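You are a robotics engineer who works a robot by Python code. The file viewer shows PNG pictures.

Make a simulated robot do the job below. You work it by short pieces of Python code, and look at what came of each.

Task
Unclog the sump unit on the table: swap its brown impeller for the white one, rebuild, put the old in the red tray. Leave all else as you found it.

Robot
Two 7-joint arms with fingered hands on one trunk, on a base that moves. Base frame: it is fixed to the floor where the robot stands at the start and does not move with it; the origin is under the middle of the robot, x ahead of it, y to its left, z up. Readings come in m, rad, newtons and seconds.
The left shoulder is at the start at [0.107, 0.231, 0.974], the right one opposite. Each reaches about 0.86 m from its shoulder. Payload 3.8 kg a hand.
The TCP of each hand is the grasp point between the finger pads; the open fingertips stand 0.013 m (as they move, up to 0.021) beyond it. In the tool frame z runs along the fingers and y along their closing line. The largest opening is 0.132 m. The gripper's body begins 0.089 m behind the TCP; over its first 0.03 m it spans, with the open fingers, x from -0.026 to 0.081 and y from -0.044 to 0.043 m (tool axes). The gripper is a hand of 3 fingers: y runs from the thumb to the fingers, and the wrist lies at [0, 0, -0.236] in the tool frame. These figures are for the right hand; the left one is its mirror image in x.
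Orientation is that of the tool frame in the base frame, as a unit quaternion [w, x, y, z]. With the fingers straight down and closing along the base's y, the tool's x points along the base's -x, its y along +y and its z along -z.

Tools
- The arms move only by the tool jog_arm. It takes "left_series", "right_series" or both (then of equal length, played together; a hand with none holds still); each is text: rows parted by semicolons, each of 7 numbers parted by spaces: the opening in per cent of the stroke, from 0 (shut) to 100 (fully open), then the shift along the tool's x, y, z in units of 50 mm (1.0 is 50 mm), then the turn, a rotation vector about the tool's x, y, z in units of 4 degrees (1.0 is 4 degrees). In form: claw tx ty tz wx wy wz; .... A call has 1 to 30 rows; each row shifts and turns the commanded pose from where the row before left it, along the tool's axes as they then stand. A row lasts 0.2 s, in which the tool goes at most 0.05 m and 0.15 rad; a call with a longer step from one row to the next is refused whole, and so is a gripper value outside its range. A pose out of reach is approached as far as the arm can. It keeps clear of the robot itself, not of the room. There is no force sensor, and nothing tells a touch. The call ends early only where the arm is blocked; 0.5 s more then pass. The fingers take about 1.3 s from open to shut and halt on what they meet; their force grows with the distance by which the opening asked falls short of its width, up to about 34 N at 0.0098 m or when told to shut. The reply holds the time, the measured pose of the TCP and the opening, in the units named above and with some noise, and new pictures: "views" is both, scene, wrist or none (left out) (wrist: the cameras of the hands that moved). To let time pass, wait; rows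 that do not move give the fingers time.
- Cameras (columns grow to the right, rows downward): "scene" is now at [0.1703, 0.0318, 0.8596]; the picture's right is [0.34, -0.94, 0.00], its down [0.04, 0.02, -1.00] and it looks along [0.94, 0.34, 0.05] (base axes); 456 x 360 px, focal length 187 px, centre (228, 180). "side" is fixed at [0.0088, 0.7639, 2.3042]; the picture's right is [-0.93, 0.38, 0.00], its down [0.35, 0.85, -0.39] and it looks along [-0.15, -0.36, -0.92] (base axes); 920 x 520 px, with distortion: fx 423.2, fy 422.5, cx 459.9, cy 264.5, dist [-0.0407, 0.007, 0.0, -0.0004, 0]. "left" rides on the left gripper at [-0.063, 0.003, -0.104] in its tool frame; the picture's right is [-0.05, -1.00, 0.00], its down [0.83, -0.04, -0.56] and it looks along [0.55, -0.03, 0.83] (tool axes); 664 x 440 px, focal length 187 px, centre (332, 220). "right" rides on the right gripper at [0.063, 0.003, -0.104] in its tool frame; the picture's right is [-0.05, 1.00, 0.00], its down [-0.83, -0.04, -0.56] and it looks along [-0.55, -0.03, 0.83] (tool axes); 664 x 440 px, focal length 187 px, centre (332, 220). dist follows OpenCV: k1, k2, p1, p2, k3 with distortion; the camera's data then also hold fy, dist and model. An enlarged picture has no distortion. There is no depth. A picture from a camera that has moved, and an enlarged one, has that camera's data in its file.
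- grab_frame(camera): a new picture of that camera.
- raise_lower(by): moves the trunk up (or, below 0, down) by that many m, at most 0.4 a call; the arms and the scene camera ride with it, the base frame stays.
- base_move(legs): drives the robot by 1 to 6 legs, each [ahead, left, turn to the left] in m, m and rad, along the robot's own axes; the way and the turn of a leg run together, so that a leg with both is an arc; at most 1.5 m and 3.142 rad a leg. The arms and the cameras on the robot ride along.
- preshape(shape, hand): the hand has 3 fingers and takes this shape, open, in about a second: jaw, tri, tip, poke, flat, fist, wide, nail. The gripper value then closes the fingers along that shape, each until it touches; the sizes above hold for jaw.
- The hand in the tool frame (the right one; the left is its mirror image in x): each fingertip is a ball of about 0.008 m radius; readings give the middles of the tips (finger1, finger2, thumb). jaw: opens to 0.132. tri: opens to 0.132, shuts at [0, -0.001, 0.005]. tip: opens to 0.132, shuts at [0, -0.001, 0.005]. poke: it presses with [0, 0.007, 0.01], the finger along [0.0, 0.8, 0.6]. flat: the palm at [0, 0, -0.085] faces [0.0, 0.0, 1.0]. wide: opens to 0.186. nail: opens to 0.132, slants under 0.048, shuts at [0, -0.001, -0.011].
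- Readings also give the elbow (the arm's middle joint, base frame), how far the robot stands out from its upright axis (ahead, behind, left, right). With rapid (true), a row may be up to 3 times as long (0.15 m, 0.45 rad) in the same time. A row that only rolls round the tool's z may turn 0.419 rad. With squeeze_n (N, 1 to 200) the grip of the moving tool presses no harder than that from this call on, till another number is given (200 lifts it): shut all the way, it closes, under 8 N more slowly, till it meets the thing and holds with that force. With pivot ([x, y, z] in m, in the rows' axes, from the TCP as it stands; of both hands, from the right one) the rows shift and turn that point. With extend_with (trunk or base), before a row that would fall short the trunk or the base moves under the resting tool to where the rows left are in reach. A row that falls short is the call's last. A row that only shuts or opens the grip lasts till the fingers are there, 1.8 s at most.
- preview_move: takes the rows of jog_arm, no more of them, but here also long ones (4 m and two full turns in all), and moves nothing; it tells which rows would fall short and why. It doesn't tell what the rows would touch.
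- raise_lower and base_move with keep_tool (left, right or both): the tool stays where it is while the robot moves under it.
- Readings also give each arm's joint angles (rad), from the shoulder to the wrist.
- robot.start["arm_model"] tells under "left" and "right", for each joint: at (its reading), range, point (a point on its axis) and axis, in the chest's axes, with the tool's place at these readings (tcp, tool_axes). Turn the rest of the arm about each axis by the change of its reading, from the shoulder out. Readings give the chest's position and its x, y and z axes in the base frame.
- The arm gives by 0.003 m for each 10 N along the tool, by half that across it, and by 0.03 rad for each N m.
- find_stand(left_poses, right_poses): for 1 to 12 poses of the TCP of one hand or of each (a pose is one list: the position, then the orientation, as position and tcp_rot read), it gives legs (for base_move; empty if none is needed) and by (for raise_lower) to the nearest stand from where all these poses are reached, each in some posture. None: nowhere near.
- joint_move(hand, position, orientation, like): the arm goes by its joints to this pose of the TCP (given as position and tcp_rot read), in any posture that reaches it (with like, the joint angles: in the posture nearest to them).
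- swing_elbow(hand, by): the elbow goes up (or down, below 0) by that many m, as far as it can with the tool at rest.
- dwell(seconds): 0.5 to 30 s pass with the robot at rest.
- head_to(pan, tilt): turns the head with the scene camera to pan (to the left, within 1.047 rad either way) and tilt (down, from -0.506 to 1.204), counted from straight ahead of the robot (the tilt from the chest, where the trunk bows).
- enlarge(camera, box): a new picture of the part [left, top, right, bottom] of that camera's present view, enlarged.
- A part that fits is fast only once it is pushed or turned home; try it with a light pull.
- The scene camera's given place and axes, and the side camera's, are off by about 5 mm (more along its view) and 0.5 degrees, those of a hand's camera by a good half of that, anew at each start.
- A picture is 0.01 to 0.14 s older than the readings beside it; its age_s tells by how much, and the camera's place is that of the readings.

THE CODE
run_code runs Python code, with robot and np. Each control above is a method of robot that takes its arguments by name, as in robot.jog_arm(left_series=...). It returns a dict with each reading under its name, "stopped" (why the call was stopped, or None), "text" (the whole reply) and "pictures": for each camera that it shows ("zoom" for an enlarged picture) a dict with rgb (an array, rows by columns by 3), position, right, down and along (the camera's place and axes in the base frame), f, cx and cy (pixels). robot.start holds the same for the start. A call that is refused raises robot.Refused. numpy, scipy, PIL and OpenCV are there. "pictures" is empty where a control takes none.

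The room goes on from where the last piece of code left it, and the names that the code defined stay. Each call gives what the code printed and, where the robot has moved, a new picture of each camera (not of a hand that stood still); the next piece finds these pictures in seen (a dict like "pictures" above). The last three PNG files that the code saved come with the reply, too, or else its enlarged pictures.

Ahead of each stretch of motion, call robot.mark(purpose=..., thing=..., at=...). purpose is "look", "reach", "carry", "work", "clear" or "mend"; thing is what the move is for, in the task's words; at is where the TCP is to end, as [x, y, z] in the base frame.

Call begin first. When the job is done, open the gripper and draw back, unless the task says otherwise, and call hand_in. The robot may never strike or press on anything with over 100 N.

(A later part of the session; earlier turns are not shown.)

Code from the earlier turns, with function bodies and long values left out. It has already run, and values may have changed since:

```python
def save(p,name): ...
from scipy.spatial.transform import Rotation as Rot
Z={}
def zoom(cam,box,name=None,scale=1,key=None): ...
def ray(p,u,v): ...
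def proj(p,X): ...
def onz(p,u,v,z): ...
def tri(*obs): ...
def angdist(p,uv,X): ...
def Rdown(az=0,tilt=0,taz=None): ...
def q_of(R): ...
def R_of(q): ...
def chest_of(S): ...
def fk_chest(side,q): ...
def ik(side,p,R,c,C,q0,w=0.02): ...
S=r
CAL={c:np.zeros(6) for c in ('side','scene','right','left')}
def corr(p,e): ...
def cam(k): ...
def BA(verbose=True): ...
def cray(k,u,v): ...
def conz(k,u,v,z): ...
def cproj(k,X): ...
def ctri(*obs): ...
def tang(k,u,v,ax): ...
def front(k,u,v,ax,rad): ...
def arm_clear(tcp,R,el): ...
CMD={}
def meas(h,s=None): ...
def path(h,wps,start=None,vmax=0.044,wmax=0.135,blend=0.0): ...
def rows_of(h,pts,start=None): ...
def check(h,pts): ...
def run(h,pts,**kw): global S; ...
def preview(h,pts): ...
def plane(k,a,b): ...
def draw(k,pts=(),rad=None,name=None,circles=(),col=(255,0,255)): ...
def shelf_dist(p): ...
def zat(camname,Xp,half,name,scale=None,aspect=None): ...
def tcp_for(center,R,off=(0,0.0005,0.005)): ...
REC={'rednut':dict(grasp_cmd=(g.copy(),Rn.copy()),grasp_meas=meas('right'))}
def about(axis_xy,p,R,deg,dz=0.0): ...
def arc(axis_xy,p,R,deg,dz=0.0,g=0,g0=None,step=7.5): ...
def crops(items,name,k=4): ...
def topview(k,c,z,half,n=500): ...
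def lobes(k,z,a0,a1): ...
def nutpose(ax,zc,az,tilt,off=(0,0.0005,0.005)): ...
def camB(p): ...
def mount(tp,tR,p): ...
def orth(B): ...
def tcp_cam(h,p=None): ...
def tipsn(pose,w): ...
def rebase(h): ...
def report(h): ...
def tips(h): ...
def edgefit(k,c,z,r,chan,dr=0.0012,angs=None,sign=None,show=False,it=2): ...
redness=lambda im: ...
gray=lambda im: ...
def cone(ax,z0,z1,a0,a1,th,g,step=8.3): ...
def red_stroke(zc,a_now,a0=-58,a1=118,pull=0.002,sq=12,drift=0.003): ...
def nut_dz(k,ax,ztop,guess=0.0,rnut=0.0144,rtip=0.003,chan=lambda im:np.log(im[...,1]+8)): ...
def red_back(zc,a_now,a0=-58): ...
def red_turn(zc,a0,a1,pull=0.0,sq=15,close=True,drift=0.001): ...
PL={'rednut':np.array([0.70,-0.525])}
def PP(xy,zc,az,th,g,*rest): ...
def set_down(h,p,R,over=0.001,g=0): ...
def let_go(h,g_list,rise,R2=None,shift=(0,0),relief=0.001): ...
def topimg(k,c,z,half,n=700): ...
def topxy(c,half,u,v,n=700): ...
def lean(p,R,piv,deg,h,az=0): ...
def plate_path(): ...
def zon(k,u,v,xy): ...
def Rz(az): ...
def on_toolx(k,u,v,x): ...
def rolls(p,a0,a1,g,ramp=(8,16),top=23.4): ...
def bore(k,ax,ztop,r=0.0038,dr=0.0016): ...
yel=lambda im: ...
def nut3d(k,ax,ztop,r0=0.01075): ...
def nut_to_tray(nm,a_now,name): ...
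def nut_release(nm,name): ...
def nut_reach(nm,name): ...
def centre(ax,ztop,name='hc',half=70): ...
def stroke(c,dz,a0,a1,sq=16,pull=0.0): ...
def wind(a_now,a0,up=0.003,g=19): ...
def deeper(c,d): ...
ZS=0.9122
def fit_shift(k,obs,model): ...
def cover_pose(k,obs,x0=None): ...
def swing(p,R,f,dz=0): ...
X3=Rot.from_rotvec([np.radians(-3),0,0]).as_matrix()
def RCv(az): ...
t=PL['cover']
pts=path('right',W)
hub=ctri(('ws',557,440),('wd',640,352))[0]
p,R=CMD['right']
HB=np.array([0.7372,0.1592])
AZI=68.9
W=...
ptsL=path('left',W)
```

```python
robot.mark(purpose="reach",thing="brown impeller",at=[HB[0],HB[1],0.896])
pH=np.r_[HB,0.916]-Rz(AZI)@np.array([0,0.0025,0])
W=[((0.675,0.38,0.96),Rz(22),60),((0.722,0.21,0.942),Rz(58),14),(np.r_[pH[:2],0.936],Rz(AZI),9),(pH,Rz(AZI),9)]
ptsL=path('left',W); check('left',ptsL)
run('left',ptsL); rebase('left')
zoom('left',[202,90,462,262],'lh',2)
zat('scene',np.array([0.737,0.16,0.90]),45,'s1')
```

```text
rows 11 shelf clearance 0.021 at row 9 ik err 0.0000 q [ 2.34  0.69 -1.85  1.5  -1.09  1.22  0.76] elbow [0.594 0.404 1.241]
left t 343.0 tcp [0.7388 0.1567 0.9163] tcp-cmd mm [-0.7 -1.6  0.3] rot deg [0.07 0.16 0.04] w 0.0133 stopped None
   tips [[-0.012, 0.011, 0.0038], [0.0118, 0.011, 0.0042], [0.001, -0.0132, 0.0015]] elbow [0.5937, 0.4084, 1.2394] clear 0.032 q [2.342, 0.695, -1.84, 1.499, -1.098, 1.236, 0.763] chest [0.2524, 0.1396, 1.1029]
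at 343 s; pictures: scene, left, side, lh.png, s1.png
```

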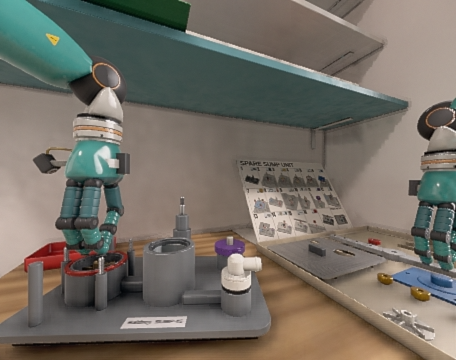

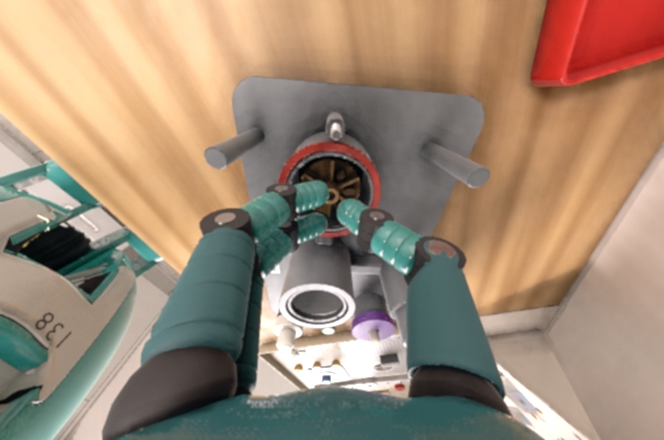

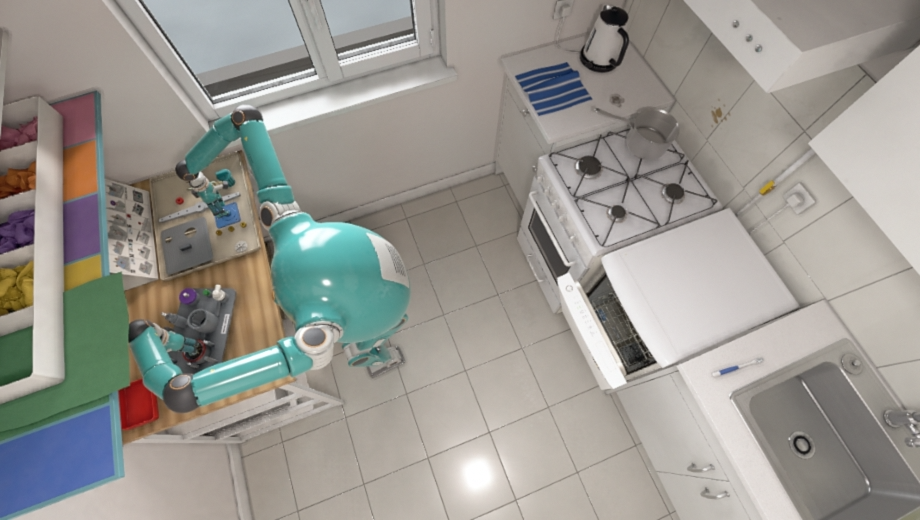

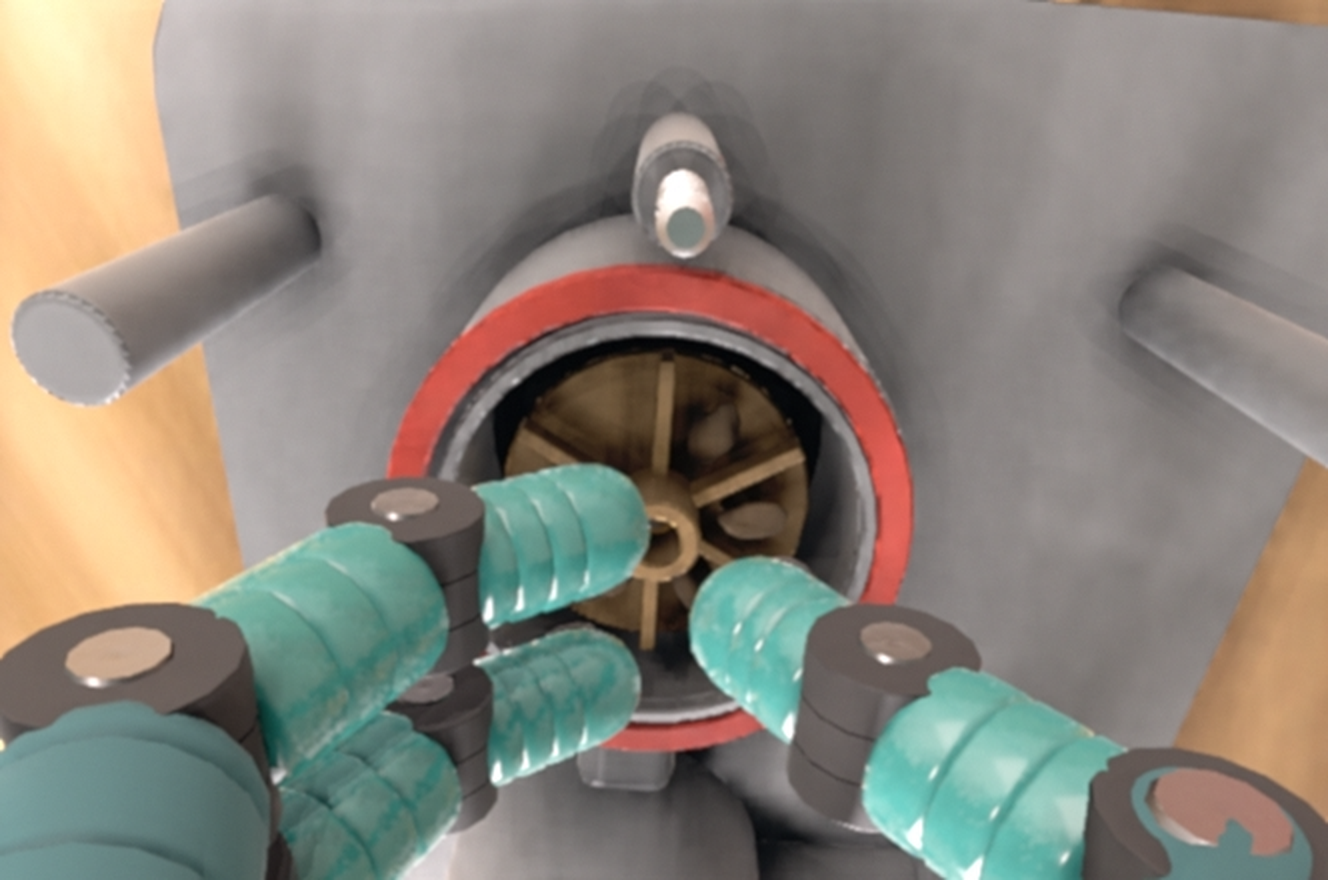

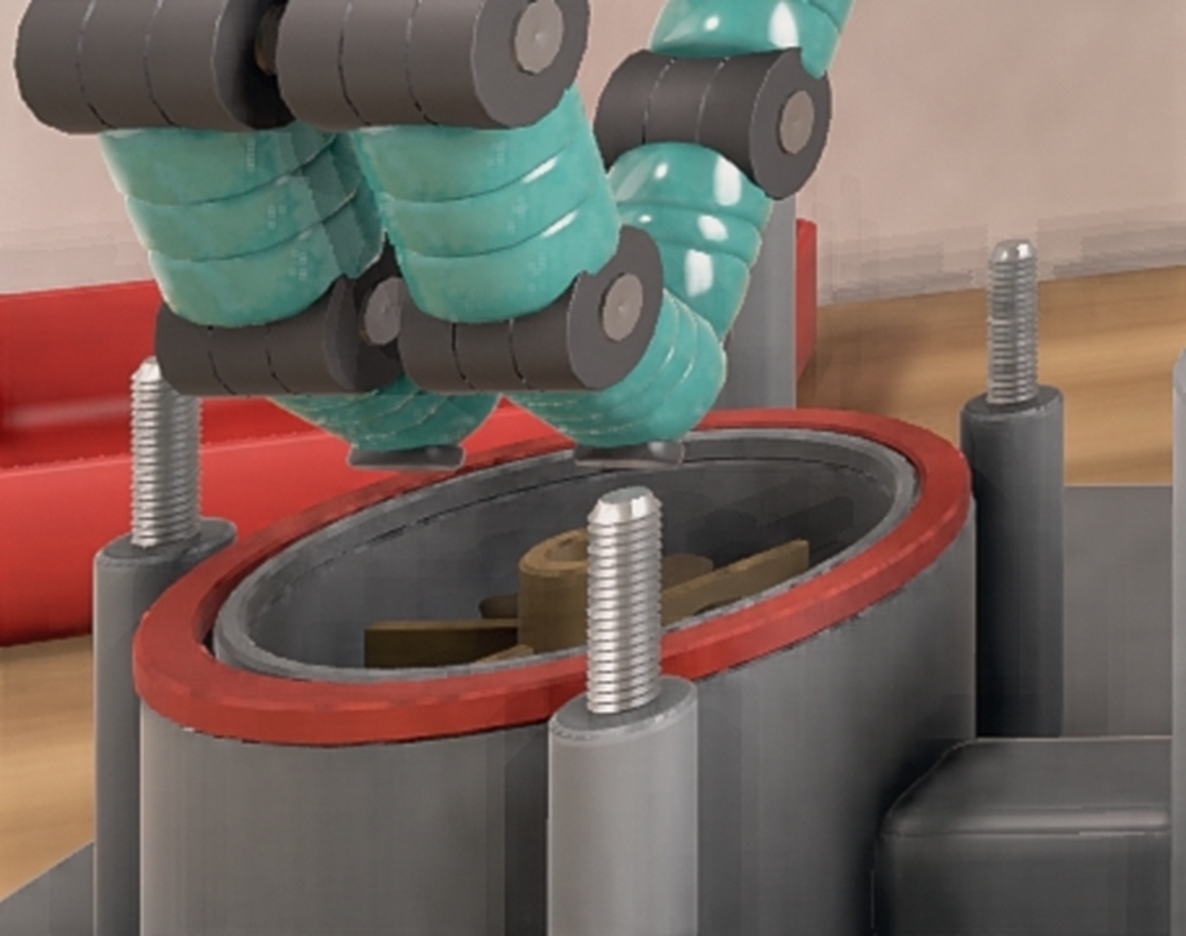

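```python
print(CAL)
pt,Rt=tcp_cam('left'); T=pt+np.array(S['left_fingertips'])@Rt.T
c0,r0,e0=edgefit('lh',HB,0.8925,0.0378,lambda im:im[...,0]-im[...,1],dr=0.003,it=3,angs=np.r_[np.arange(-15,140,4),np.arange(240,262,3)]); print('gasket',c0,r0,e0)
print('L',conz('lh',686,228,ZS),'postF',conz('lh',72,347,0.9165),'hub',conz('lh',657,542,0.8911))
print('tcp',pt,'tips',T)
draw('lh',T,rad=0.008,name='o1',circles=[(np.r_[HB,0.8925],0.0378),(np.r_[HB,0.8911],0.0065)])
draw('s1',T+[-0.0004,0.0015,0],rad=0.008,name='o2',circles=[([0.7371,0.1602,0.8925],0.0378),([0.7371,0.1602,0.8911],0.0065)])
```

```text
{'side': array([-0.0006, -0.0004,  0.0026,  0.002 , -0.0005,  0.002 ]), 'scene': array([ 0.001 , -0.0041,  0.0051, -0.0005,  0.0032, -0.0017]), 'right': array([-0.0029,  0.0002, -0.0006, -0.0063,  0.0018, -0.0006]), 'left': array([ 0.,  0., -0.,  0., -0.,  0.])}
gasket [0.7368 0.1568] 0.038415053769100475 8.645844316008955e-05
L [0.7552 0.199  0.9122] postF [0.6895 0.2089 0.9165] hub [0.7375 0.1557 0.8911]
tcp [0.7388 0.1567 0.9163] tips [[0.7328 0.1719 0.9125]
 [0.7243 0.1497 0.9121]
 [0.7507 0.1511 0.9147]]
at 343 s; pictures: o1.png, o2.png
```

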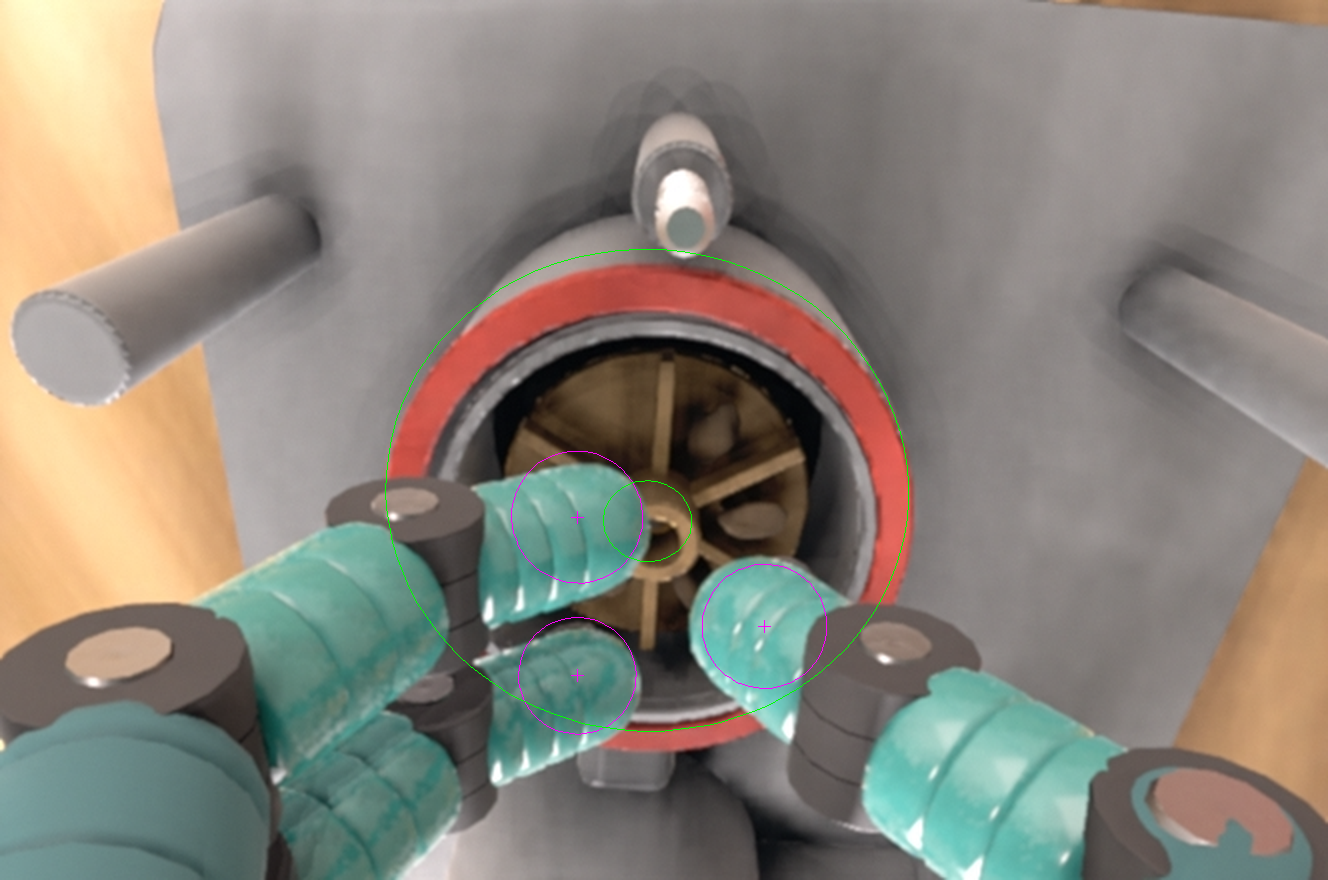

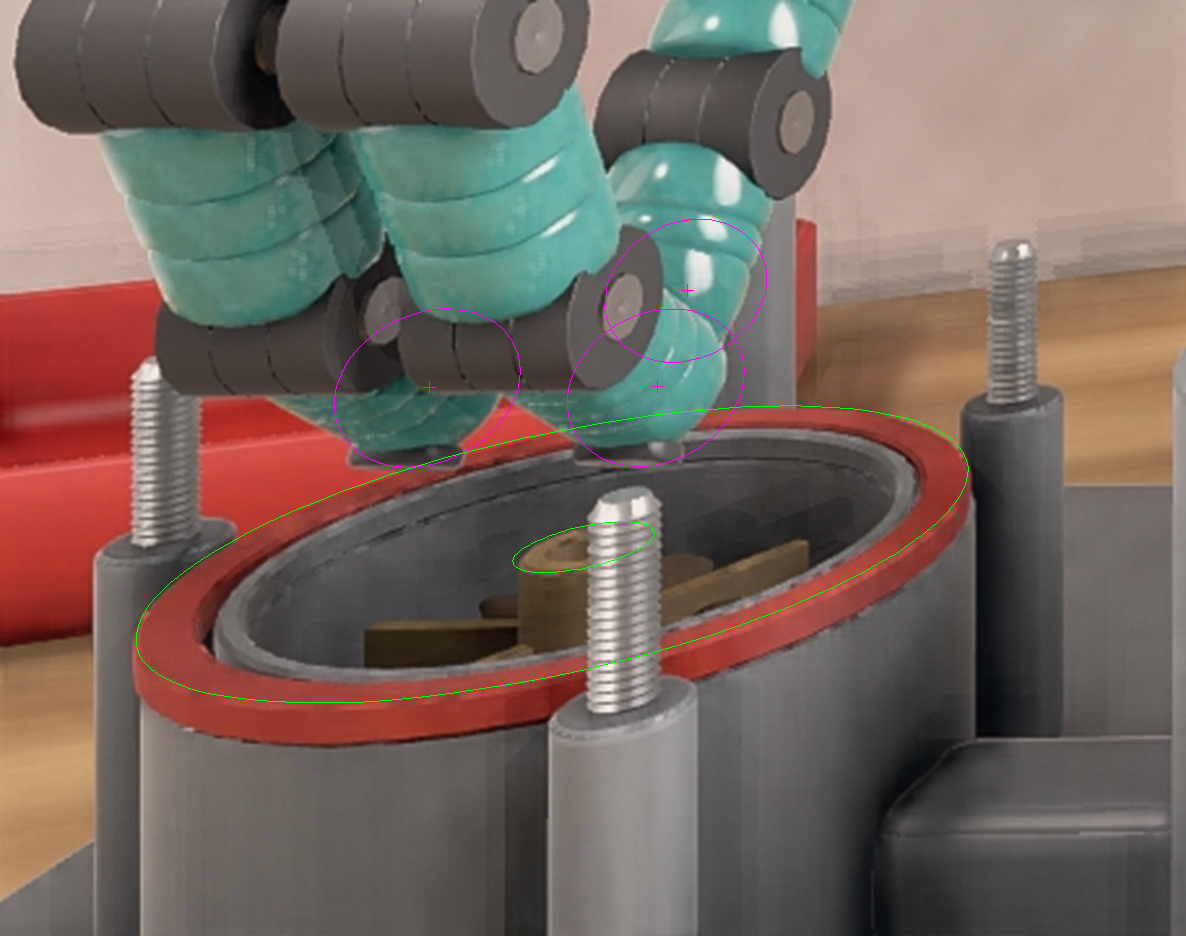

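```python
X5=Rot.from_rotvec([np.radians(-5),0,0]).as_matrix(); RI=Rz(AZI)@X5
hubL=pt+np.array([-0.0012,0.0,-0.0255])
# hub's top centre is to lie at tool (0, 0.0027, 0.0045)
pg=hubL-RI@np.array([0,0.0027,0.0050]); print(pg)
CMD['left']=(pt,Rt)
run('left',path('left',[(pg+[0,0,0.010],RI,11,0.008),(pg+[0,0,0.001],RI,11,0.005)]))
zoom('left',[252,150,412,256],'lh',2)
zat('scene',np.array([0.737,0.16,0.895]),36,'s1')
```

```text
[0.7405 0.1556 0.8955]
left t 344.2 tcp [0.7401 0.1568 0.8975] tcp-cmd mm [-0.4  1.2  1. ] rot deg [ 0.04 -0.16 -0.06] w 0.0149 stopped None
   tips [[-0.0117, 0.0156, 0.0048], [0.012, 0.0146, 0.0051], [0.0002, -0.0158, 0.0034]] elbow [0.6041, 0.3866, 1.2196] clear 0.042 q [2.292, 0.637, -1.838, 1.395, -1.058, 1.295, 0.703] chest [0.2524, 0.1394, 1.1029]
at 344 s; pictures: scene, left, side, lh.png, s1.png
```

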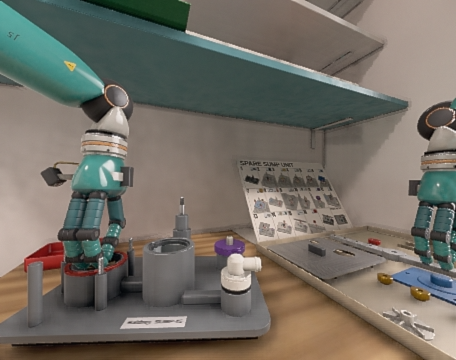

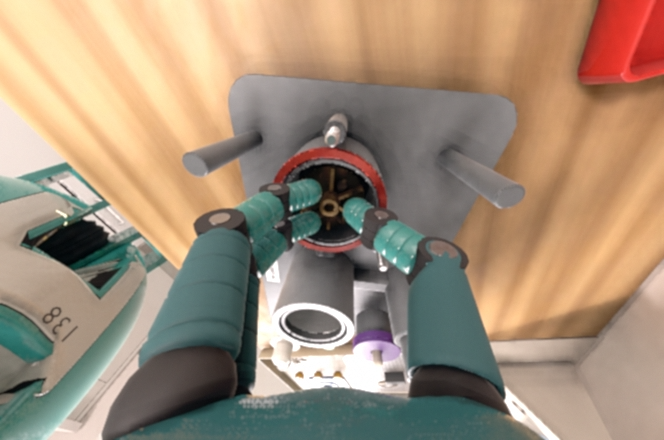

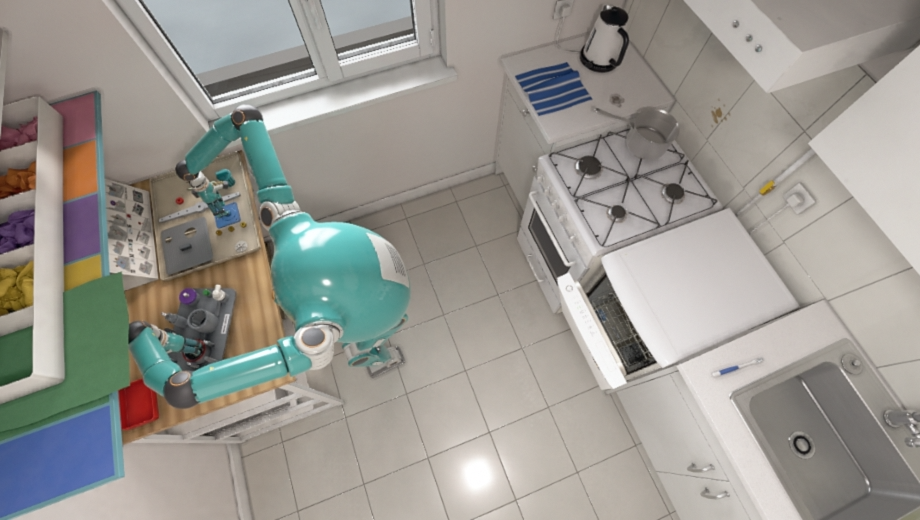

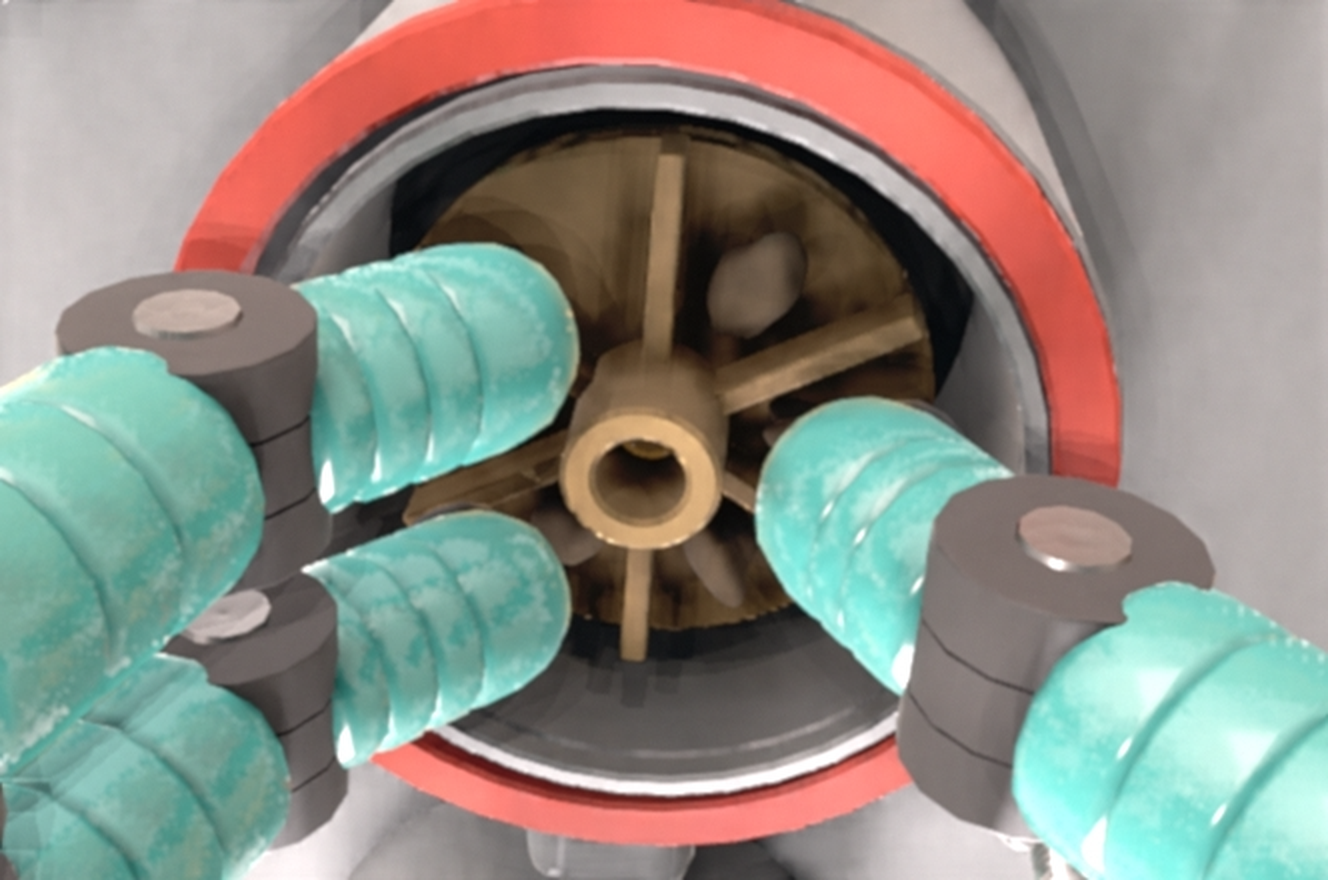

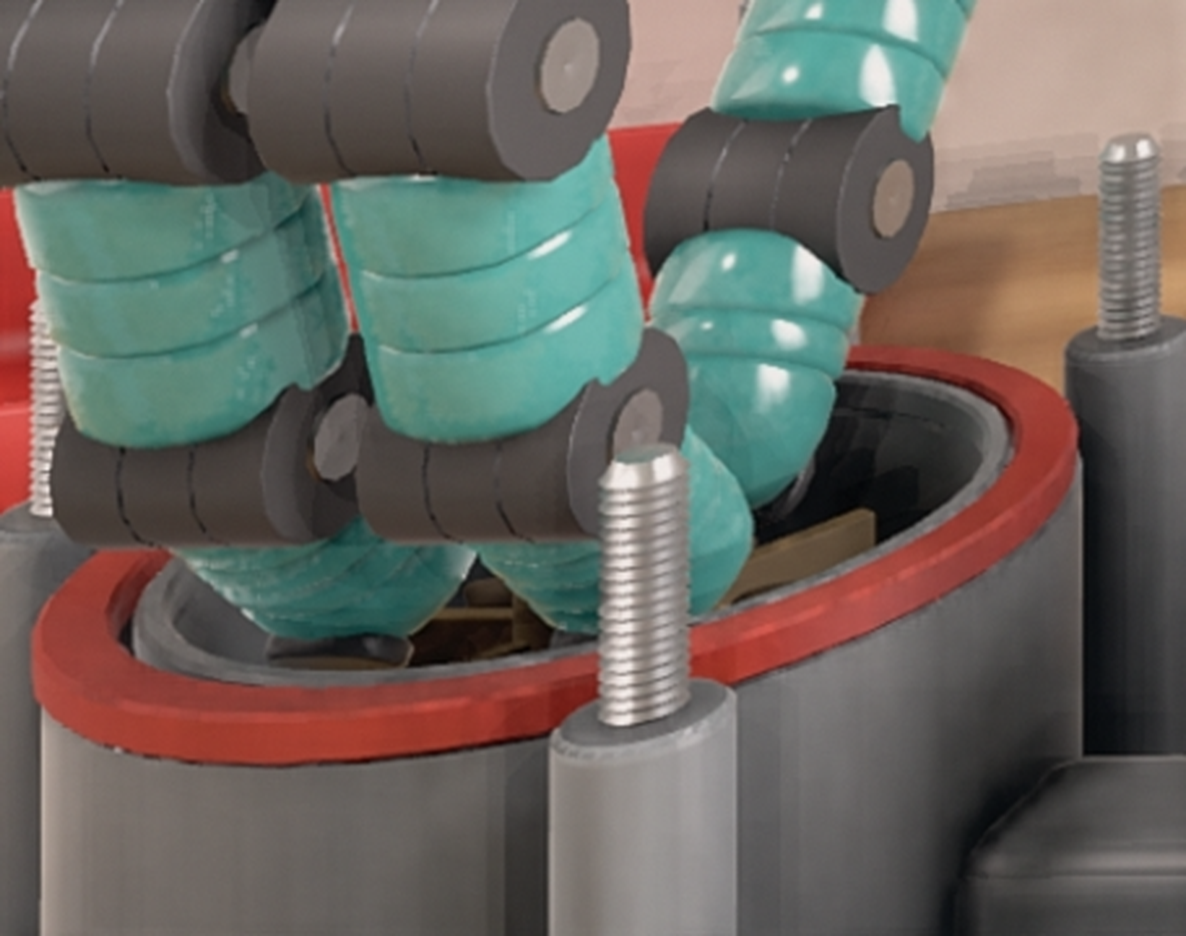

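```python
p,R=CMD['left']; p=p+R@np.array([0.0004,0,0])
run('left',[(p+[0,0,-0.0008],R,7),(p+[0,0,-0.0016],R,0),(p+[0,0,-0.0016],R,0)],squeeze_n=9)
REC['imp']={'grasp':tcp_cam('left'),'cmd':CMD['left']}
zoom('left',[252,150,412,256],'lh0',2)
robot.mark(purpose="carry",thing="brown impeller",at=[0.60,0.30,0.87])
p,R=CMD['left']
run('left',path('left',[(p+[0,0,0.007],R,0,0.0025)]))
zoom('left',[252,150,412,256],'lh',2)
zat('scene',np.array([0.737,0.16,0.895]),36,'s1')
```

```text
left t 346.3 tcp [0.7396 0.1563 0.8963] tcp-cmd mm [-0.8  1.1  1.4] rot deg [-0.01 -0.32 -0.06] w 0.0032 stopped None
   tips [[-0.0117, 0.0057, 0.0037], [0.0119, 0.0067, 0.0037], [0.0004, -0.0102, 0.0033]] elbow [0.6041, 0.3866, 1.2196] clear 0.042 q [2.29, 0.635, -1.838, 1.396, -1.061, 1.292, 0.707] chest [0.2525, 0.1394, 1.1029]
left t 347.3 tcp [0.7398 0.1572 0.9037] tcp-cmd mm [-0.6  2.   1.8] rot deg [ 0.05 -0.18 -0.05] w 0.0018 stopped None
   tips [[-0.0126, 0.0037, 0.0025], [0.012, 0.0027, 0.0026], [-0.0007, -0.0058, 0.0021]] elbow [0.6042, 0.3939, 1.2219] clear 0.039 q [2.3, 0.642, -1.831, 1.398, -1.052, 1.306, 0.703] chest [0.2524, 0.1393, 1.1029]
at 347 s; pictures: scene, left, side, lh0.png, lh.png, s1.png
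```

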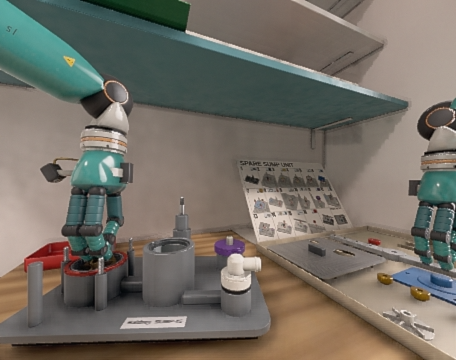

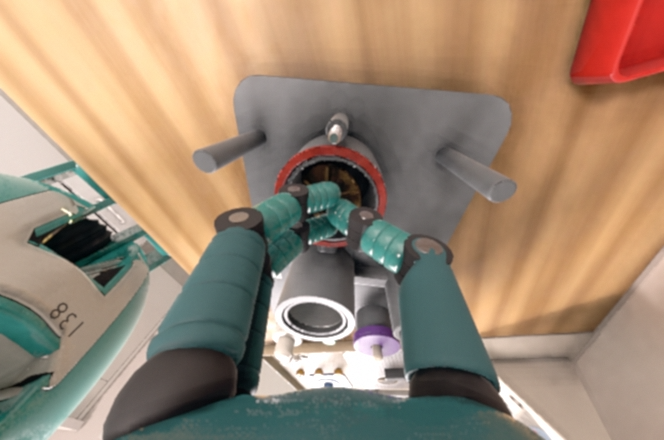

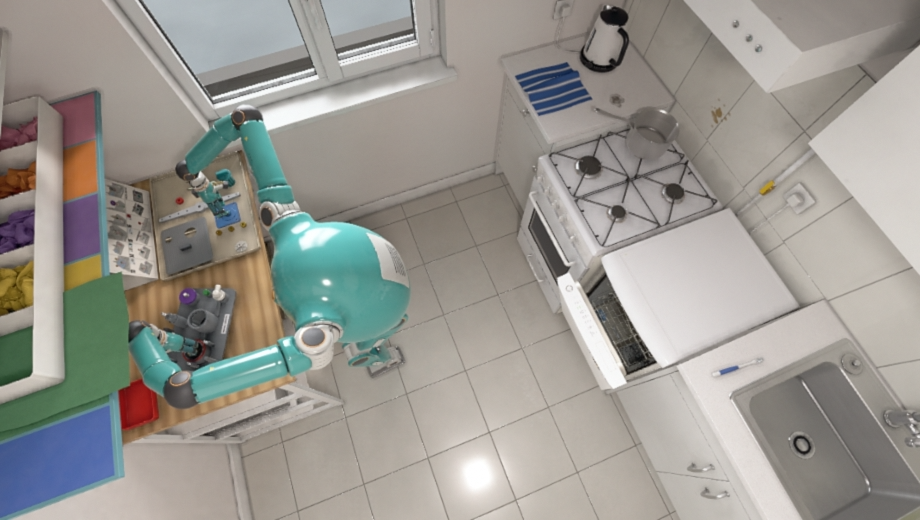

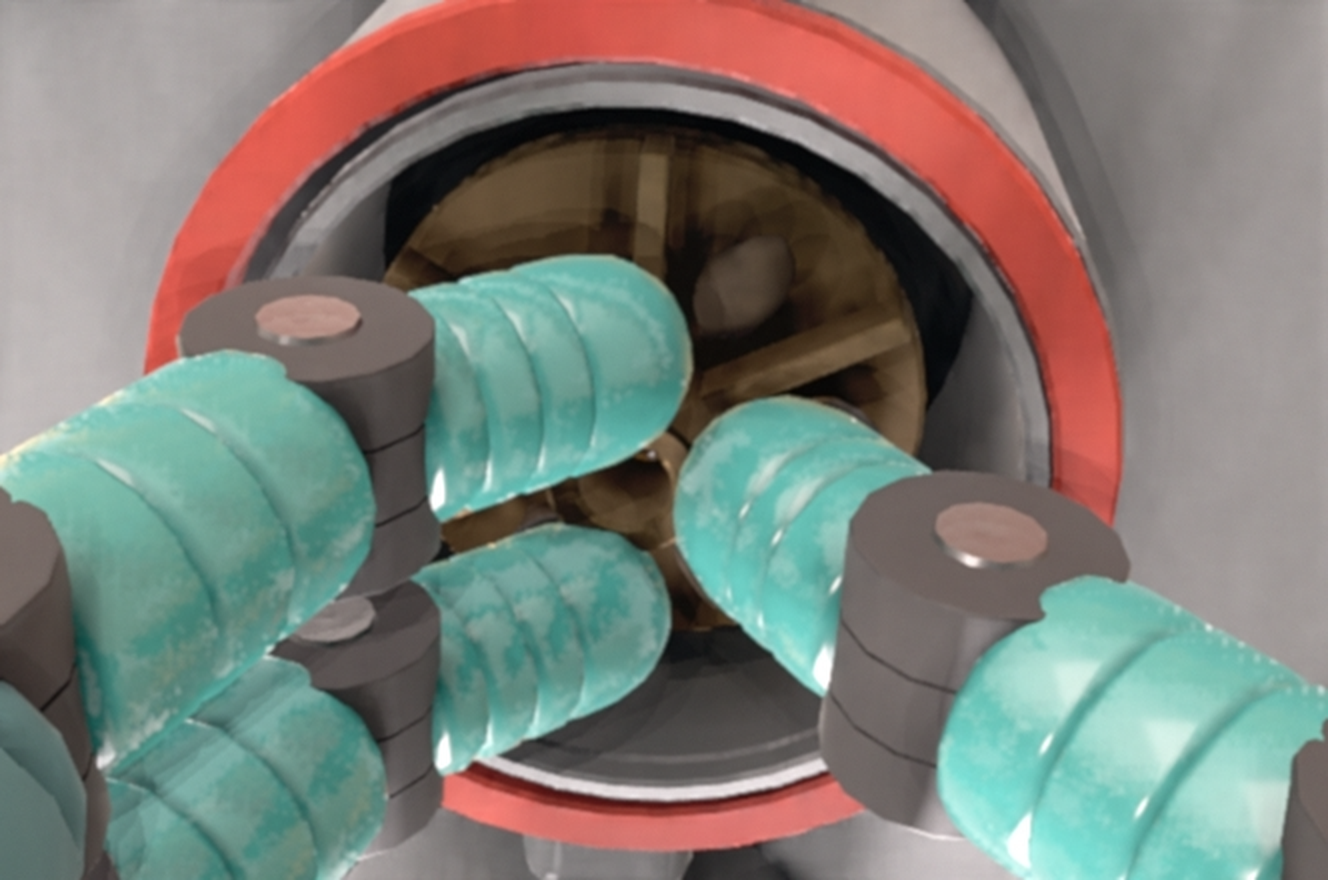

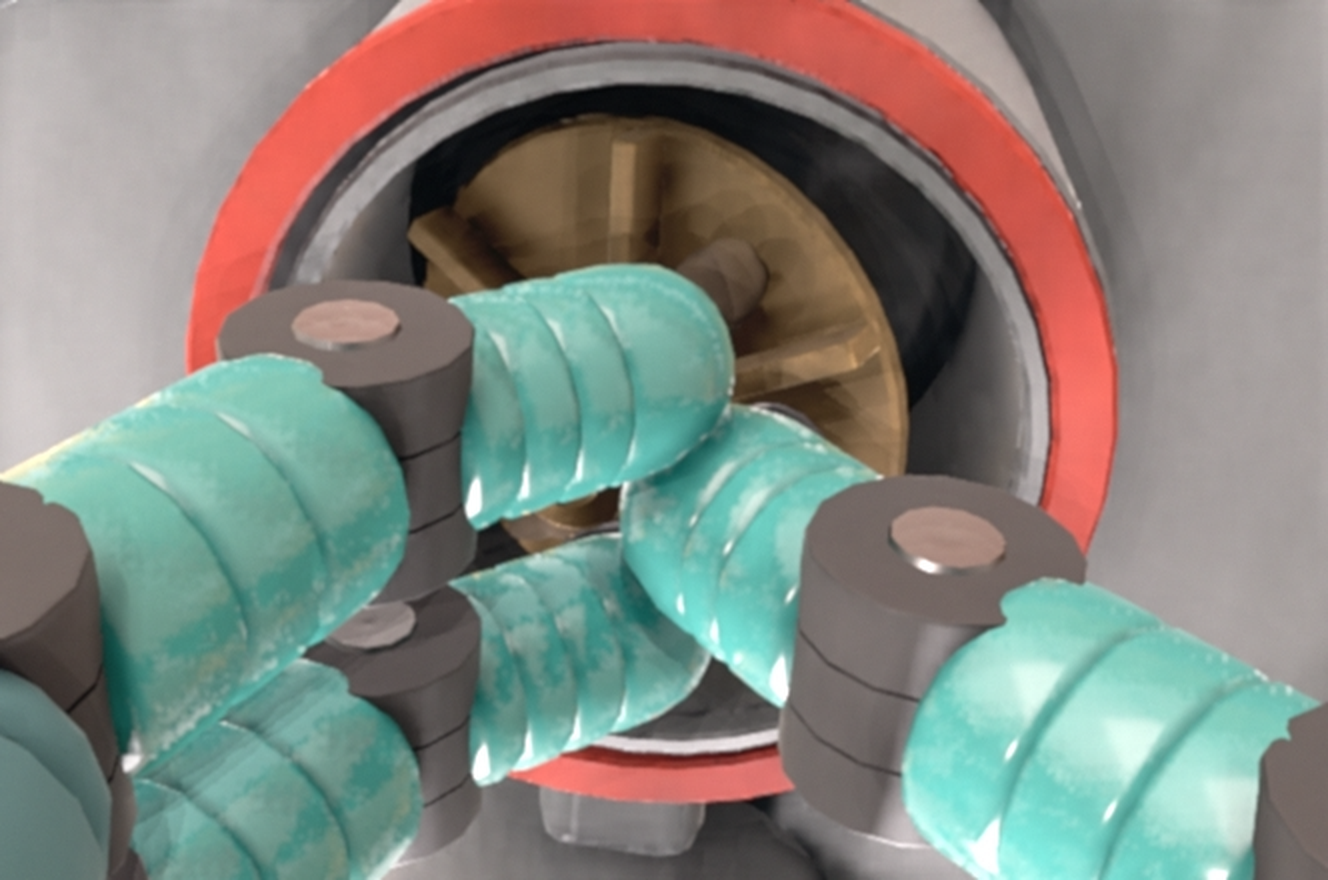

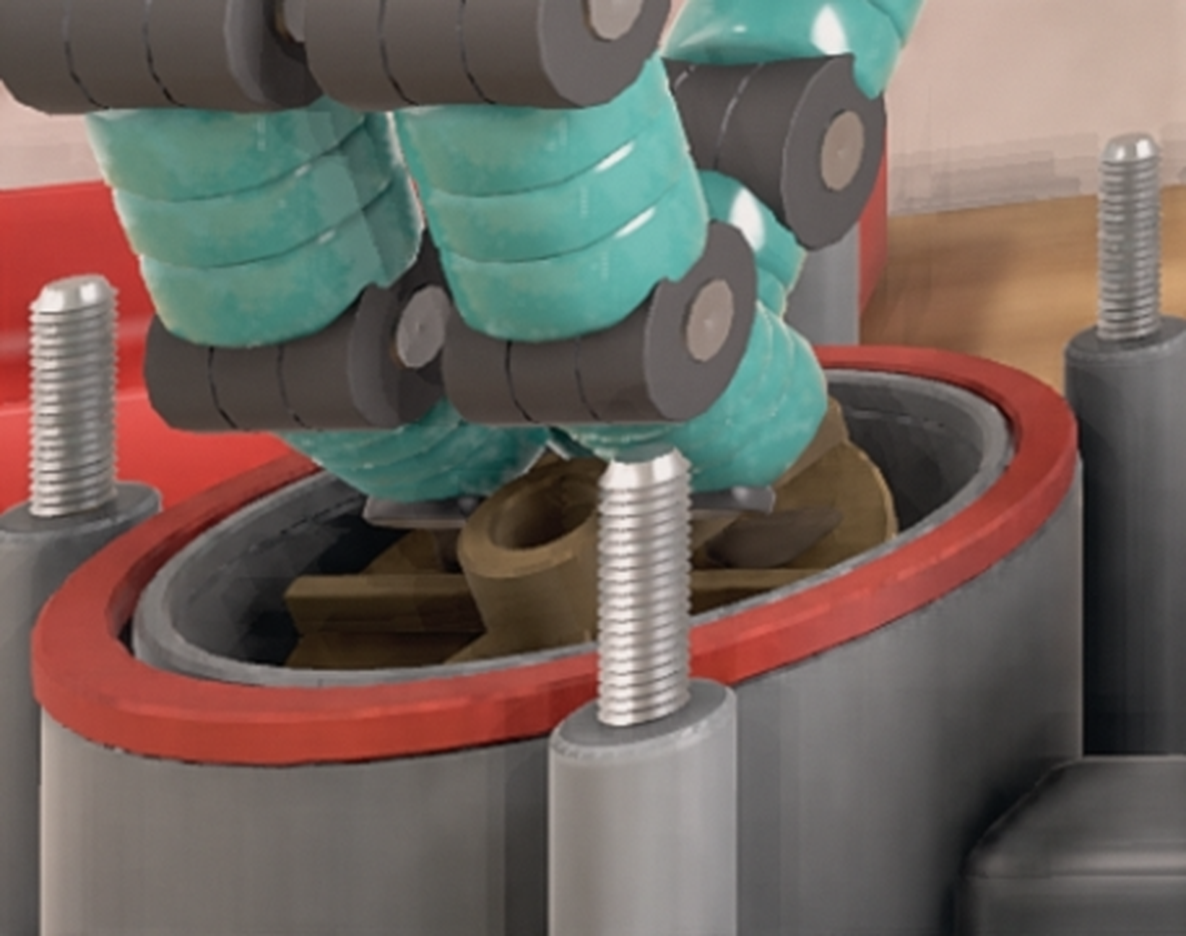

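```python
pt,Rt=tcp_cam('left'); T=pt+np.array(S['left_fingertips'])@Rt.T; print(pt,T)
print('vane 69',ctri(('s1',290,585),('lh',623,145)))
print('vane 9',ctri(('s1',415,535),('lh',865,340)))
zat('side',np.array([0.74,0.158,0.885]),22,'wd')
zoom('left',[272,160,392,240],'lh2',2)
zat('scene',np.array([0.737,0.16,0.893]),24,'s2')
print(robot.start['text'][:3000])
```

```text
[0.7398 0.1573 0.9036] [[0.7408 0.1705 0.9014]
 [0.7328 0.1472 0.9012]
 [0.7453 0.1559 0.901 ]]
vane 69 (array([0.7426, 0.1824, 0.8875]), array([0.0014, 0.0014]))
vane 9 (array([0.7547, 0.1695, 0.8895]), array([0.0085, 0.0085]))
t: 0.0
left_position: [0.4578, 0.3518, 1.0024]
left_tcp_rot: [0.0, 0.0, 1.0, 0.001]
left_width: 0.132
left_shape: jaw
left_fingertips: [[-0.0118, 0.0736, 0.0044], [0.0121, 0.0736, 0.0048], [0.0002, -0.0751, 0.0038]]
left_joint angles: [2.777, 1.656, -1.557, 1.695, -1.108, 2.011, -0.878]
left_elbow: [0.2363, 0.4982, 1.1021]
right_position: [0.3617, -0.0856, 1.1001]
right_tcp_rot: [0.0, 0.001, 1.0, 0.001]
right_width: 0.1318
right_shape: jaw
right_fingertips: [[0.0121, 0.0734, 0.0051], [-0.0127, 0.0743, 0.0051], [0.0002, -0.0749, 0.0042]]
right_joint angles: [2.897, 1.033, -1.229, 1.642, 2.379, -2.011, -0.08]
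right_elbow: [0.3211, -0.3426, 1.1923]
trunk travel left (down, up): [-0.254, 0.228]
robot x, y, heading: [0.002, -0.0008, 0.005]
stands out: [0.545, 0.297, 0.569, 0.413]
chest position: [0.0632, 0.0004, 0.9595]
chest axes: [[0.8178, 0.0, -0.5754], [0.0, 1.0, 0.0], [0.5754, 0.0, 0.8178]]
head pan, tilt: [0.351, -0.047]
at 347 s; pictures: wd.png, lh2.png, s2.png
```

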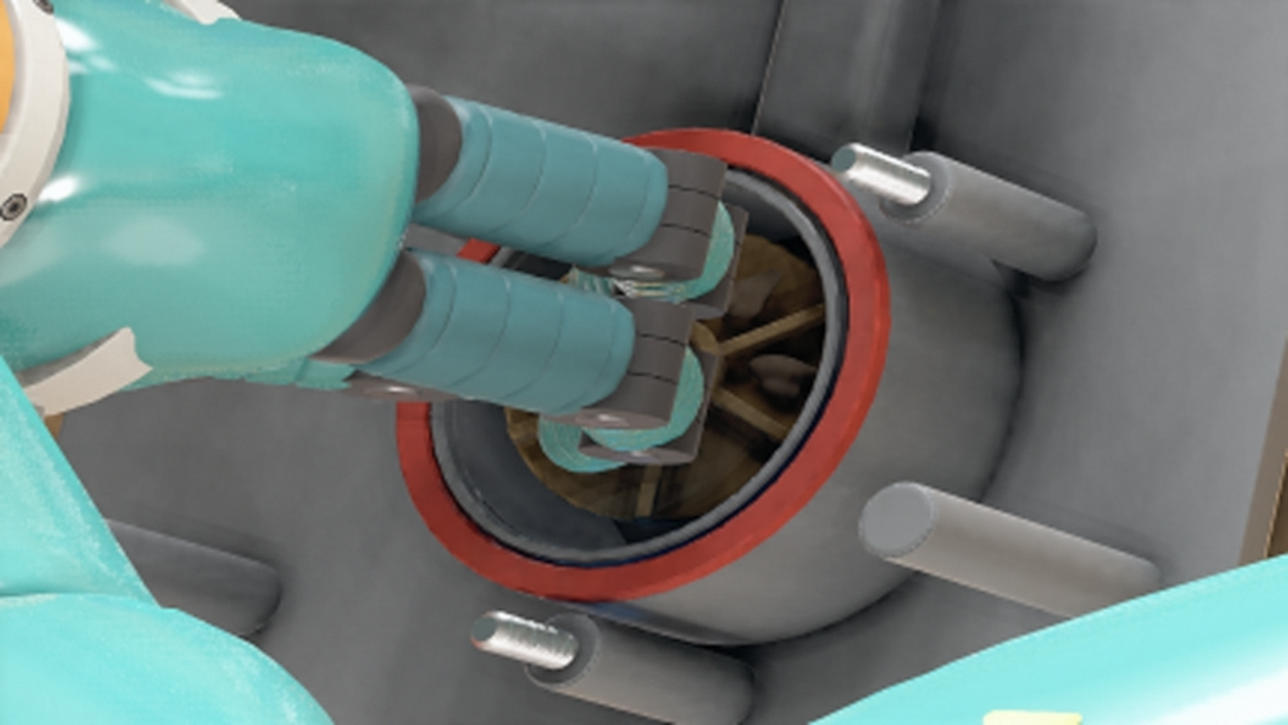

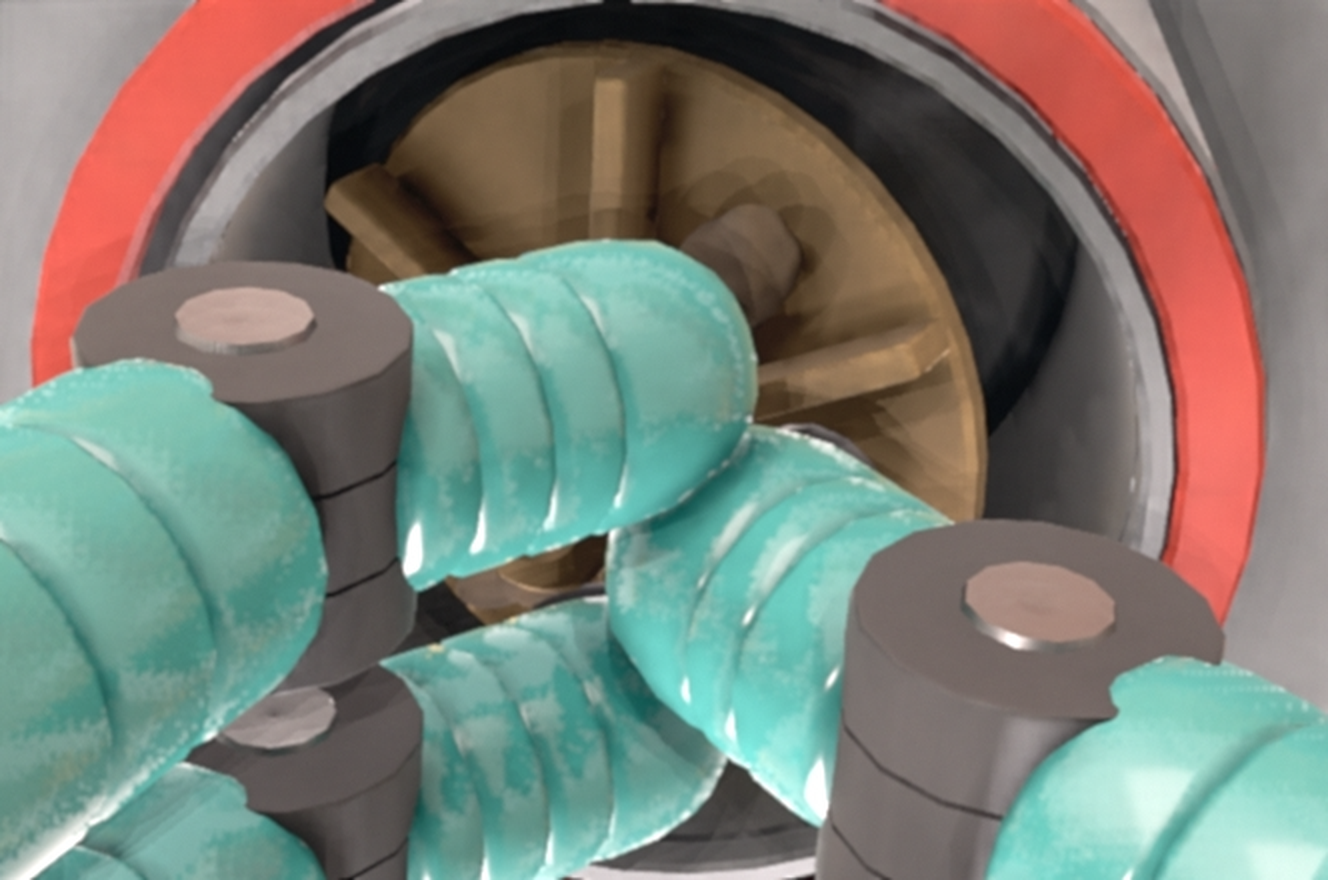

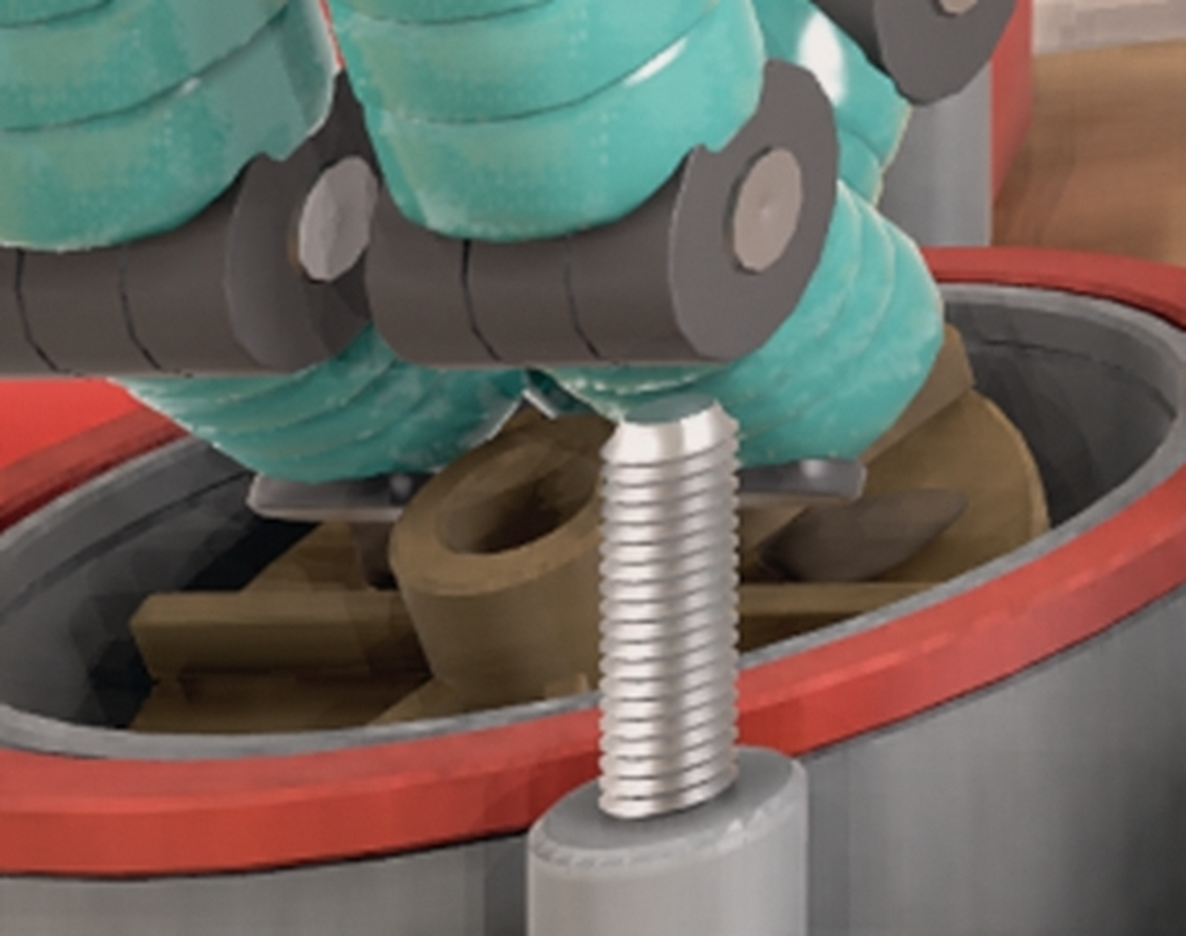

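```python
robot.mark(purpose="mend",thing="brown impeller",at=[0.740,0.156,0.899])
p,R=CMD['left']
run('left',[(p+[0,0,-0.002],R,0),(p+[0,0,-0.004],R,0),(p+[0,0,-0.004],R,6),(p+[0,0,-0.004],R,11)])
zoom('left',[252,150,412,256],'lh',2)
zat('scene',np.array([0.737,0.16,0.895]),36,'s1')
```

```text
left t 349.4 tcp [0.7395 0.1578 0.8982] tcp-cmd mm [-0.9  2.6  0.3] rot deg [ 0.06 -0.29 -0.01] w 0.0175 stopped None
   tips [[-0.0119, 0.0168, 0.0056], [0.012, 0.0147, 0.0053], [0.0001, -0.0158, 0.0033]] elbow [0.6033, 0.3939, 1.2199] clear 0.042 q [2.293, 0.639, -1.834, 1.4, -1.059, 1.297, 0.707] chest [0.2523, 0.1394, 1.1028]
at 349 s; pictures: scene, left, side, lh.png, s1.png
```

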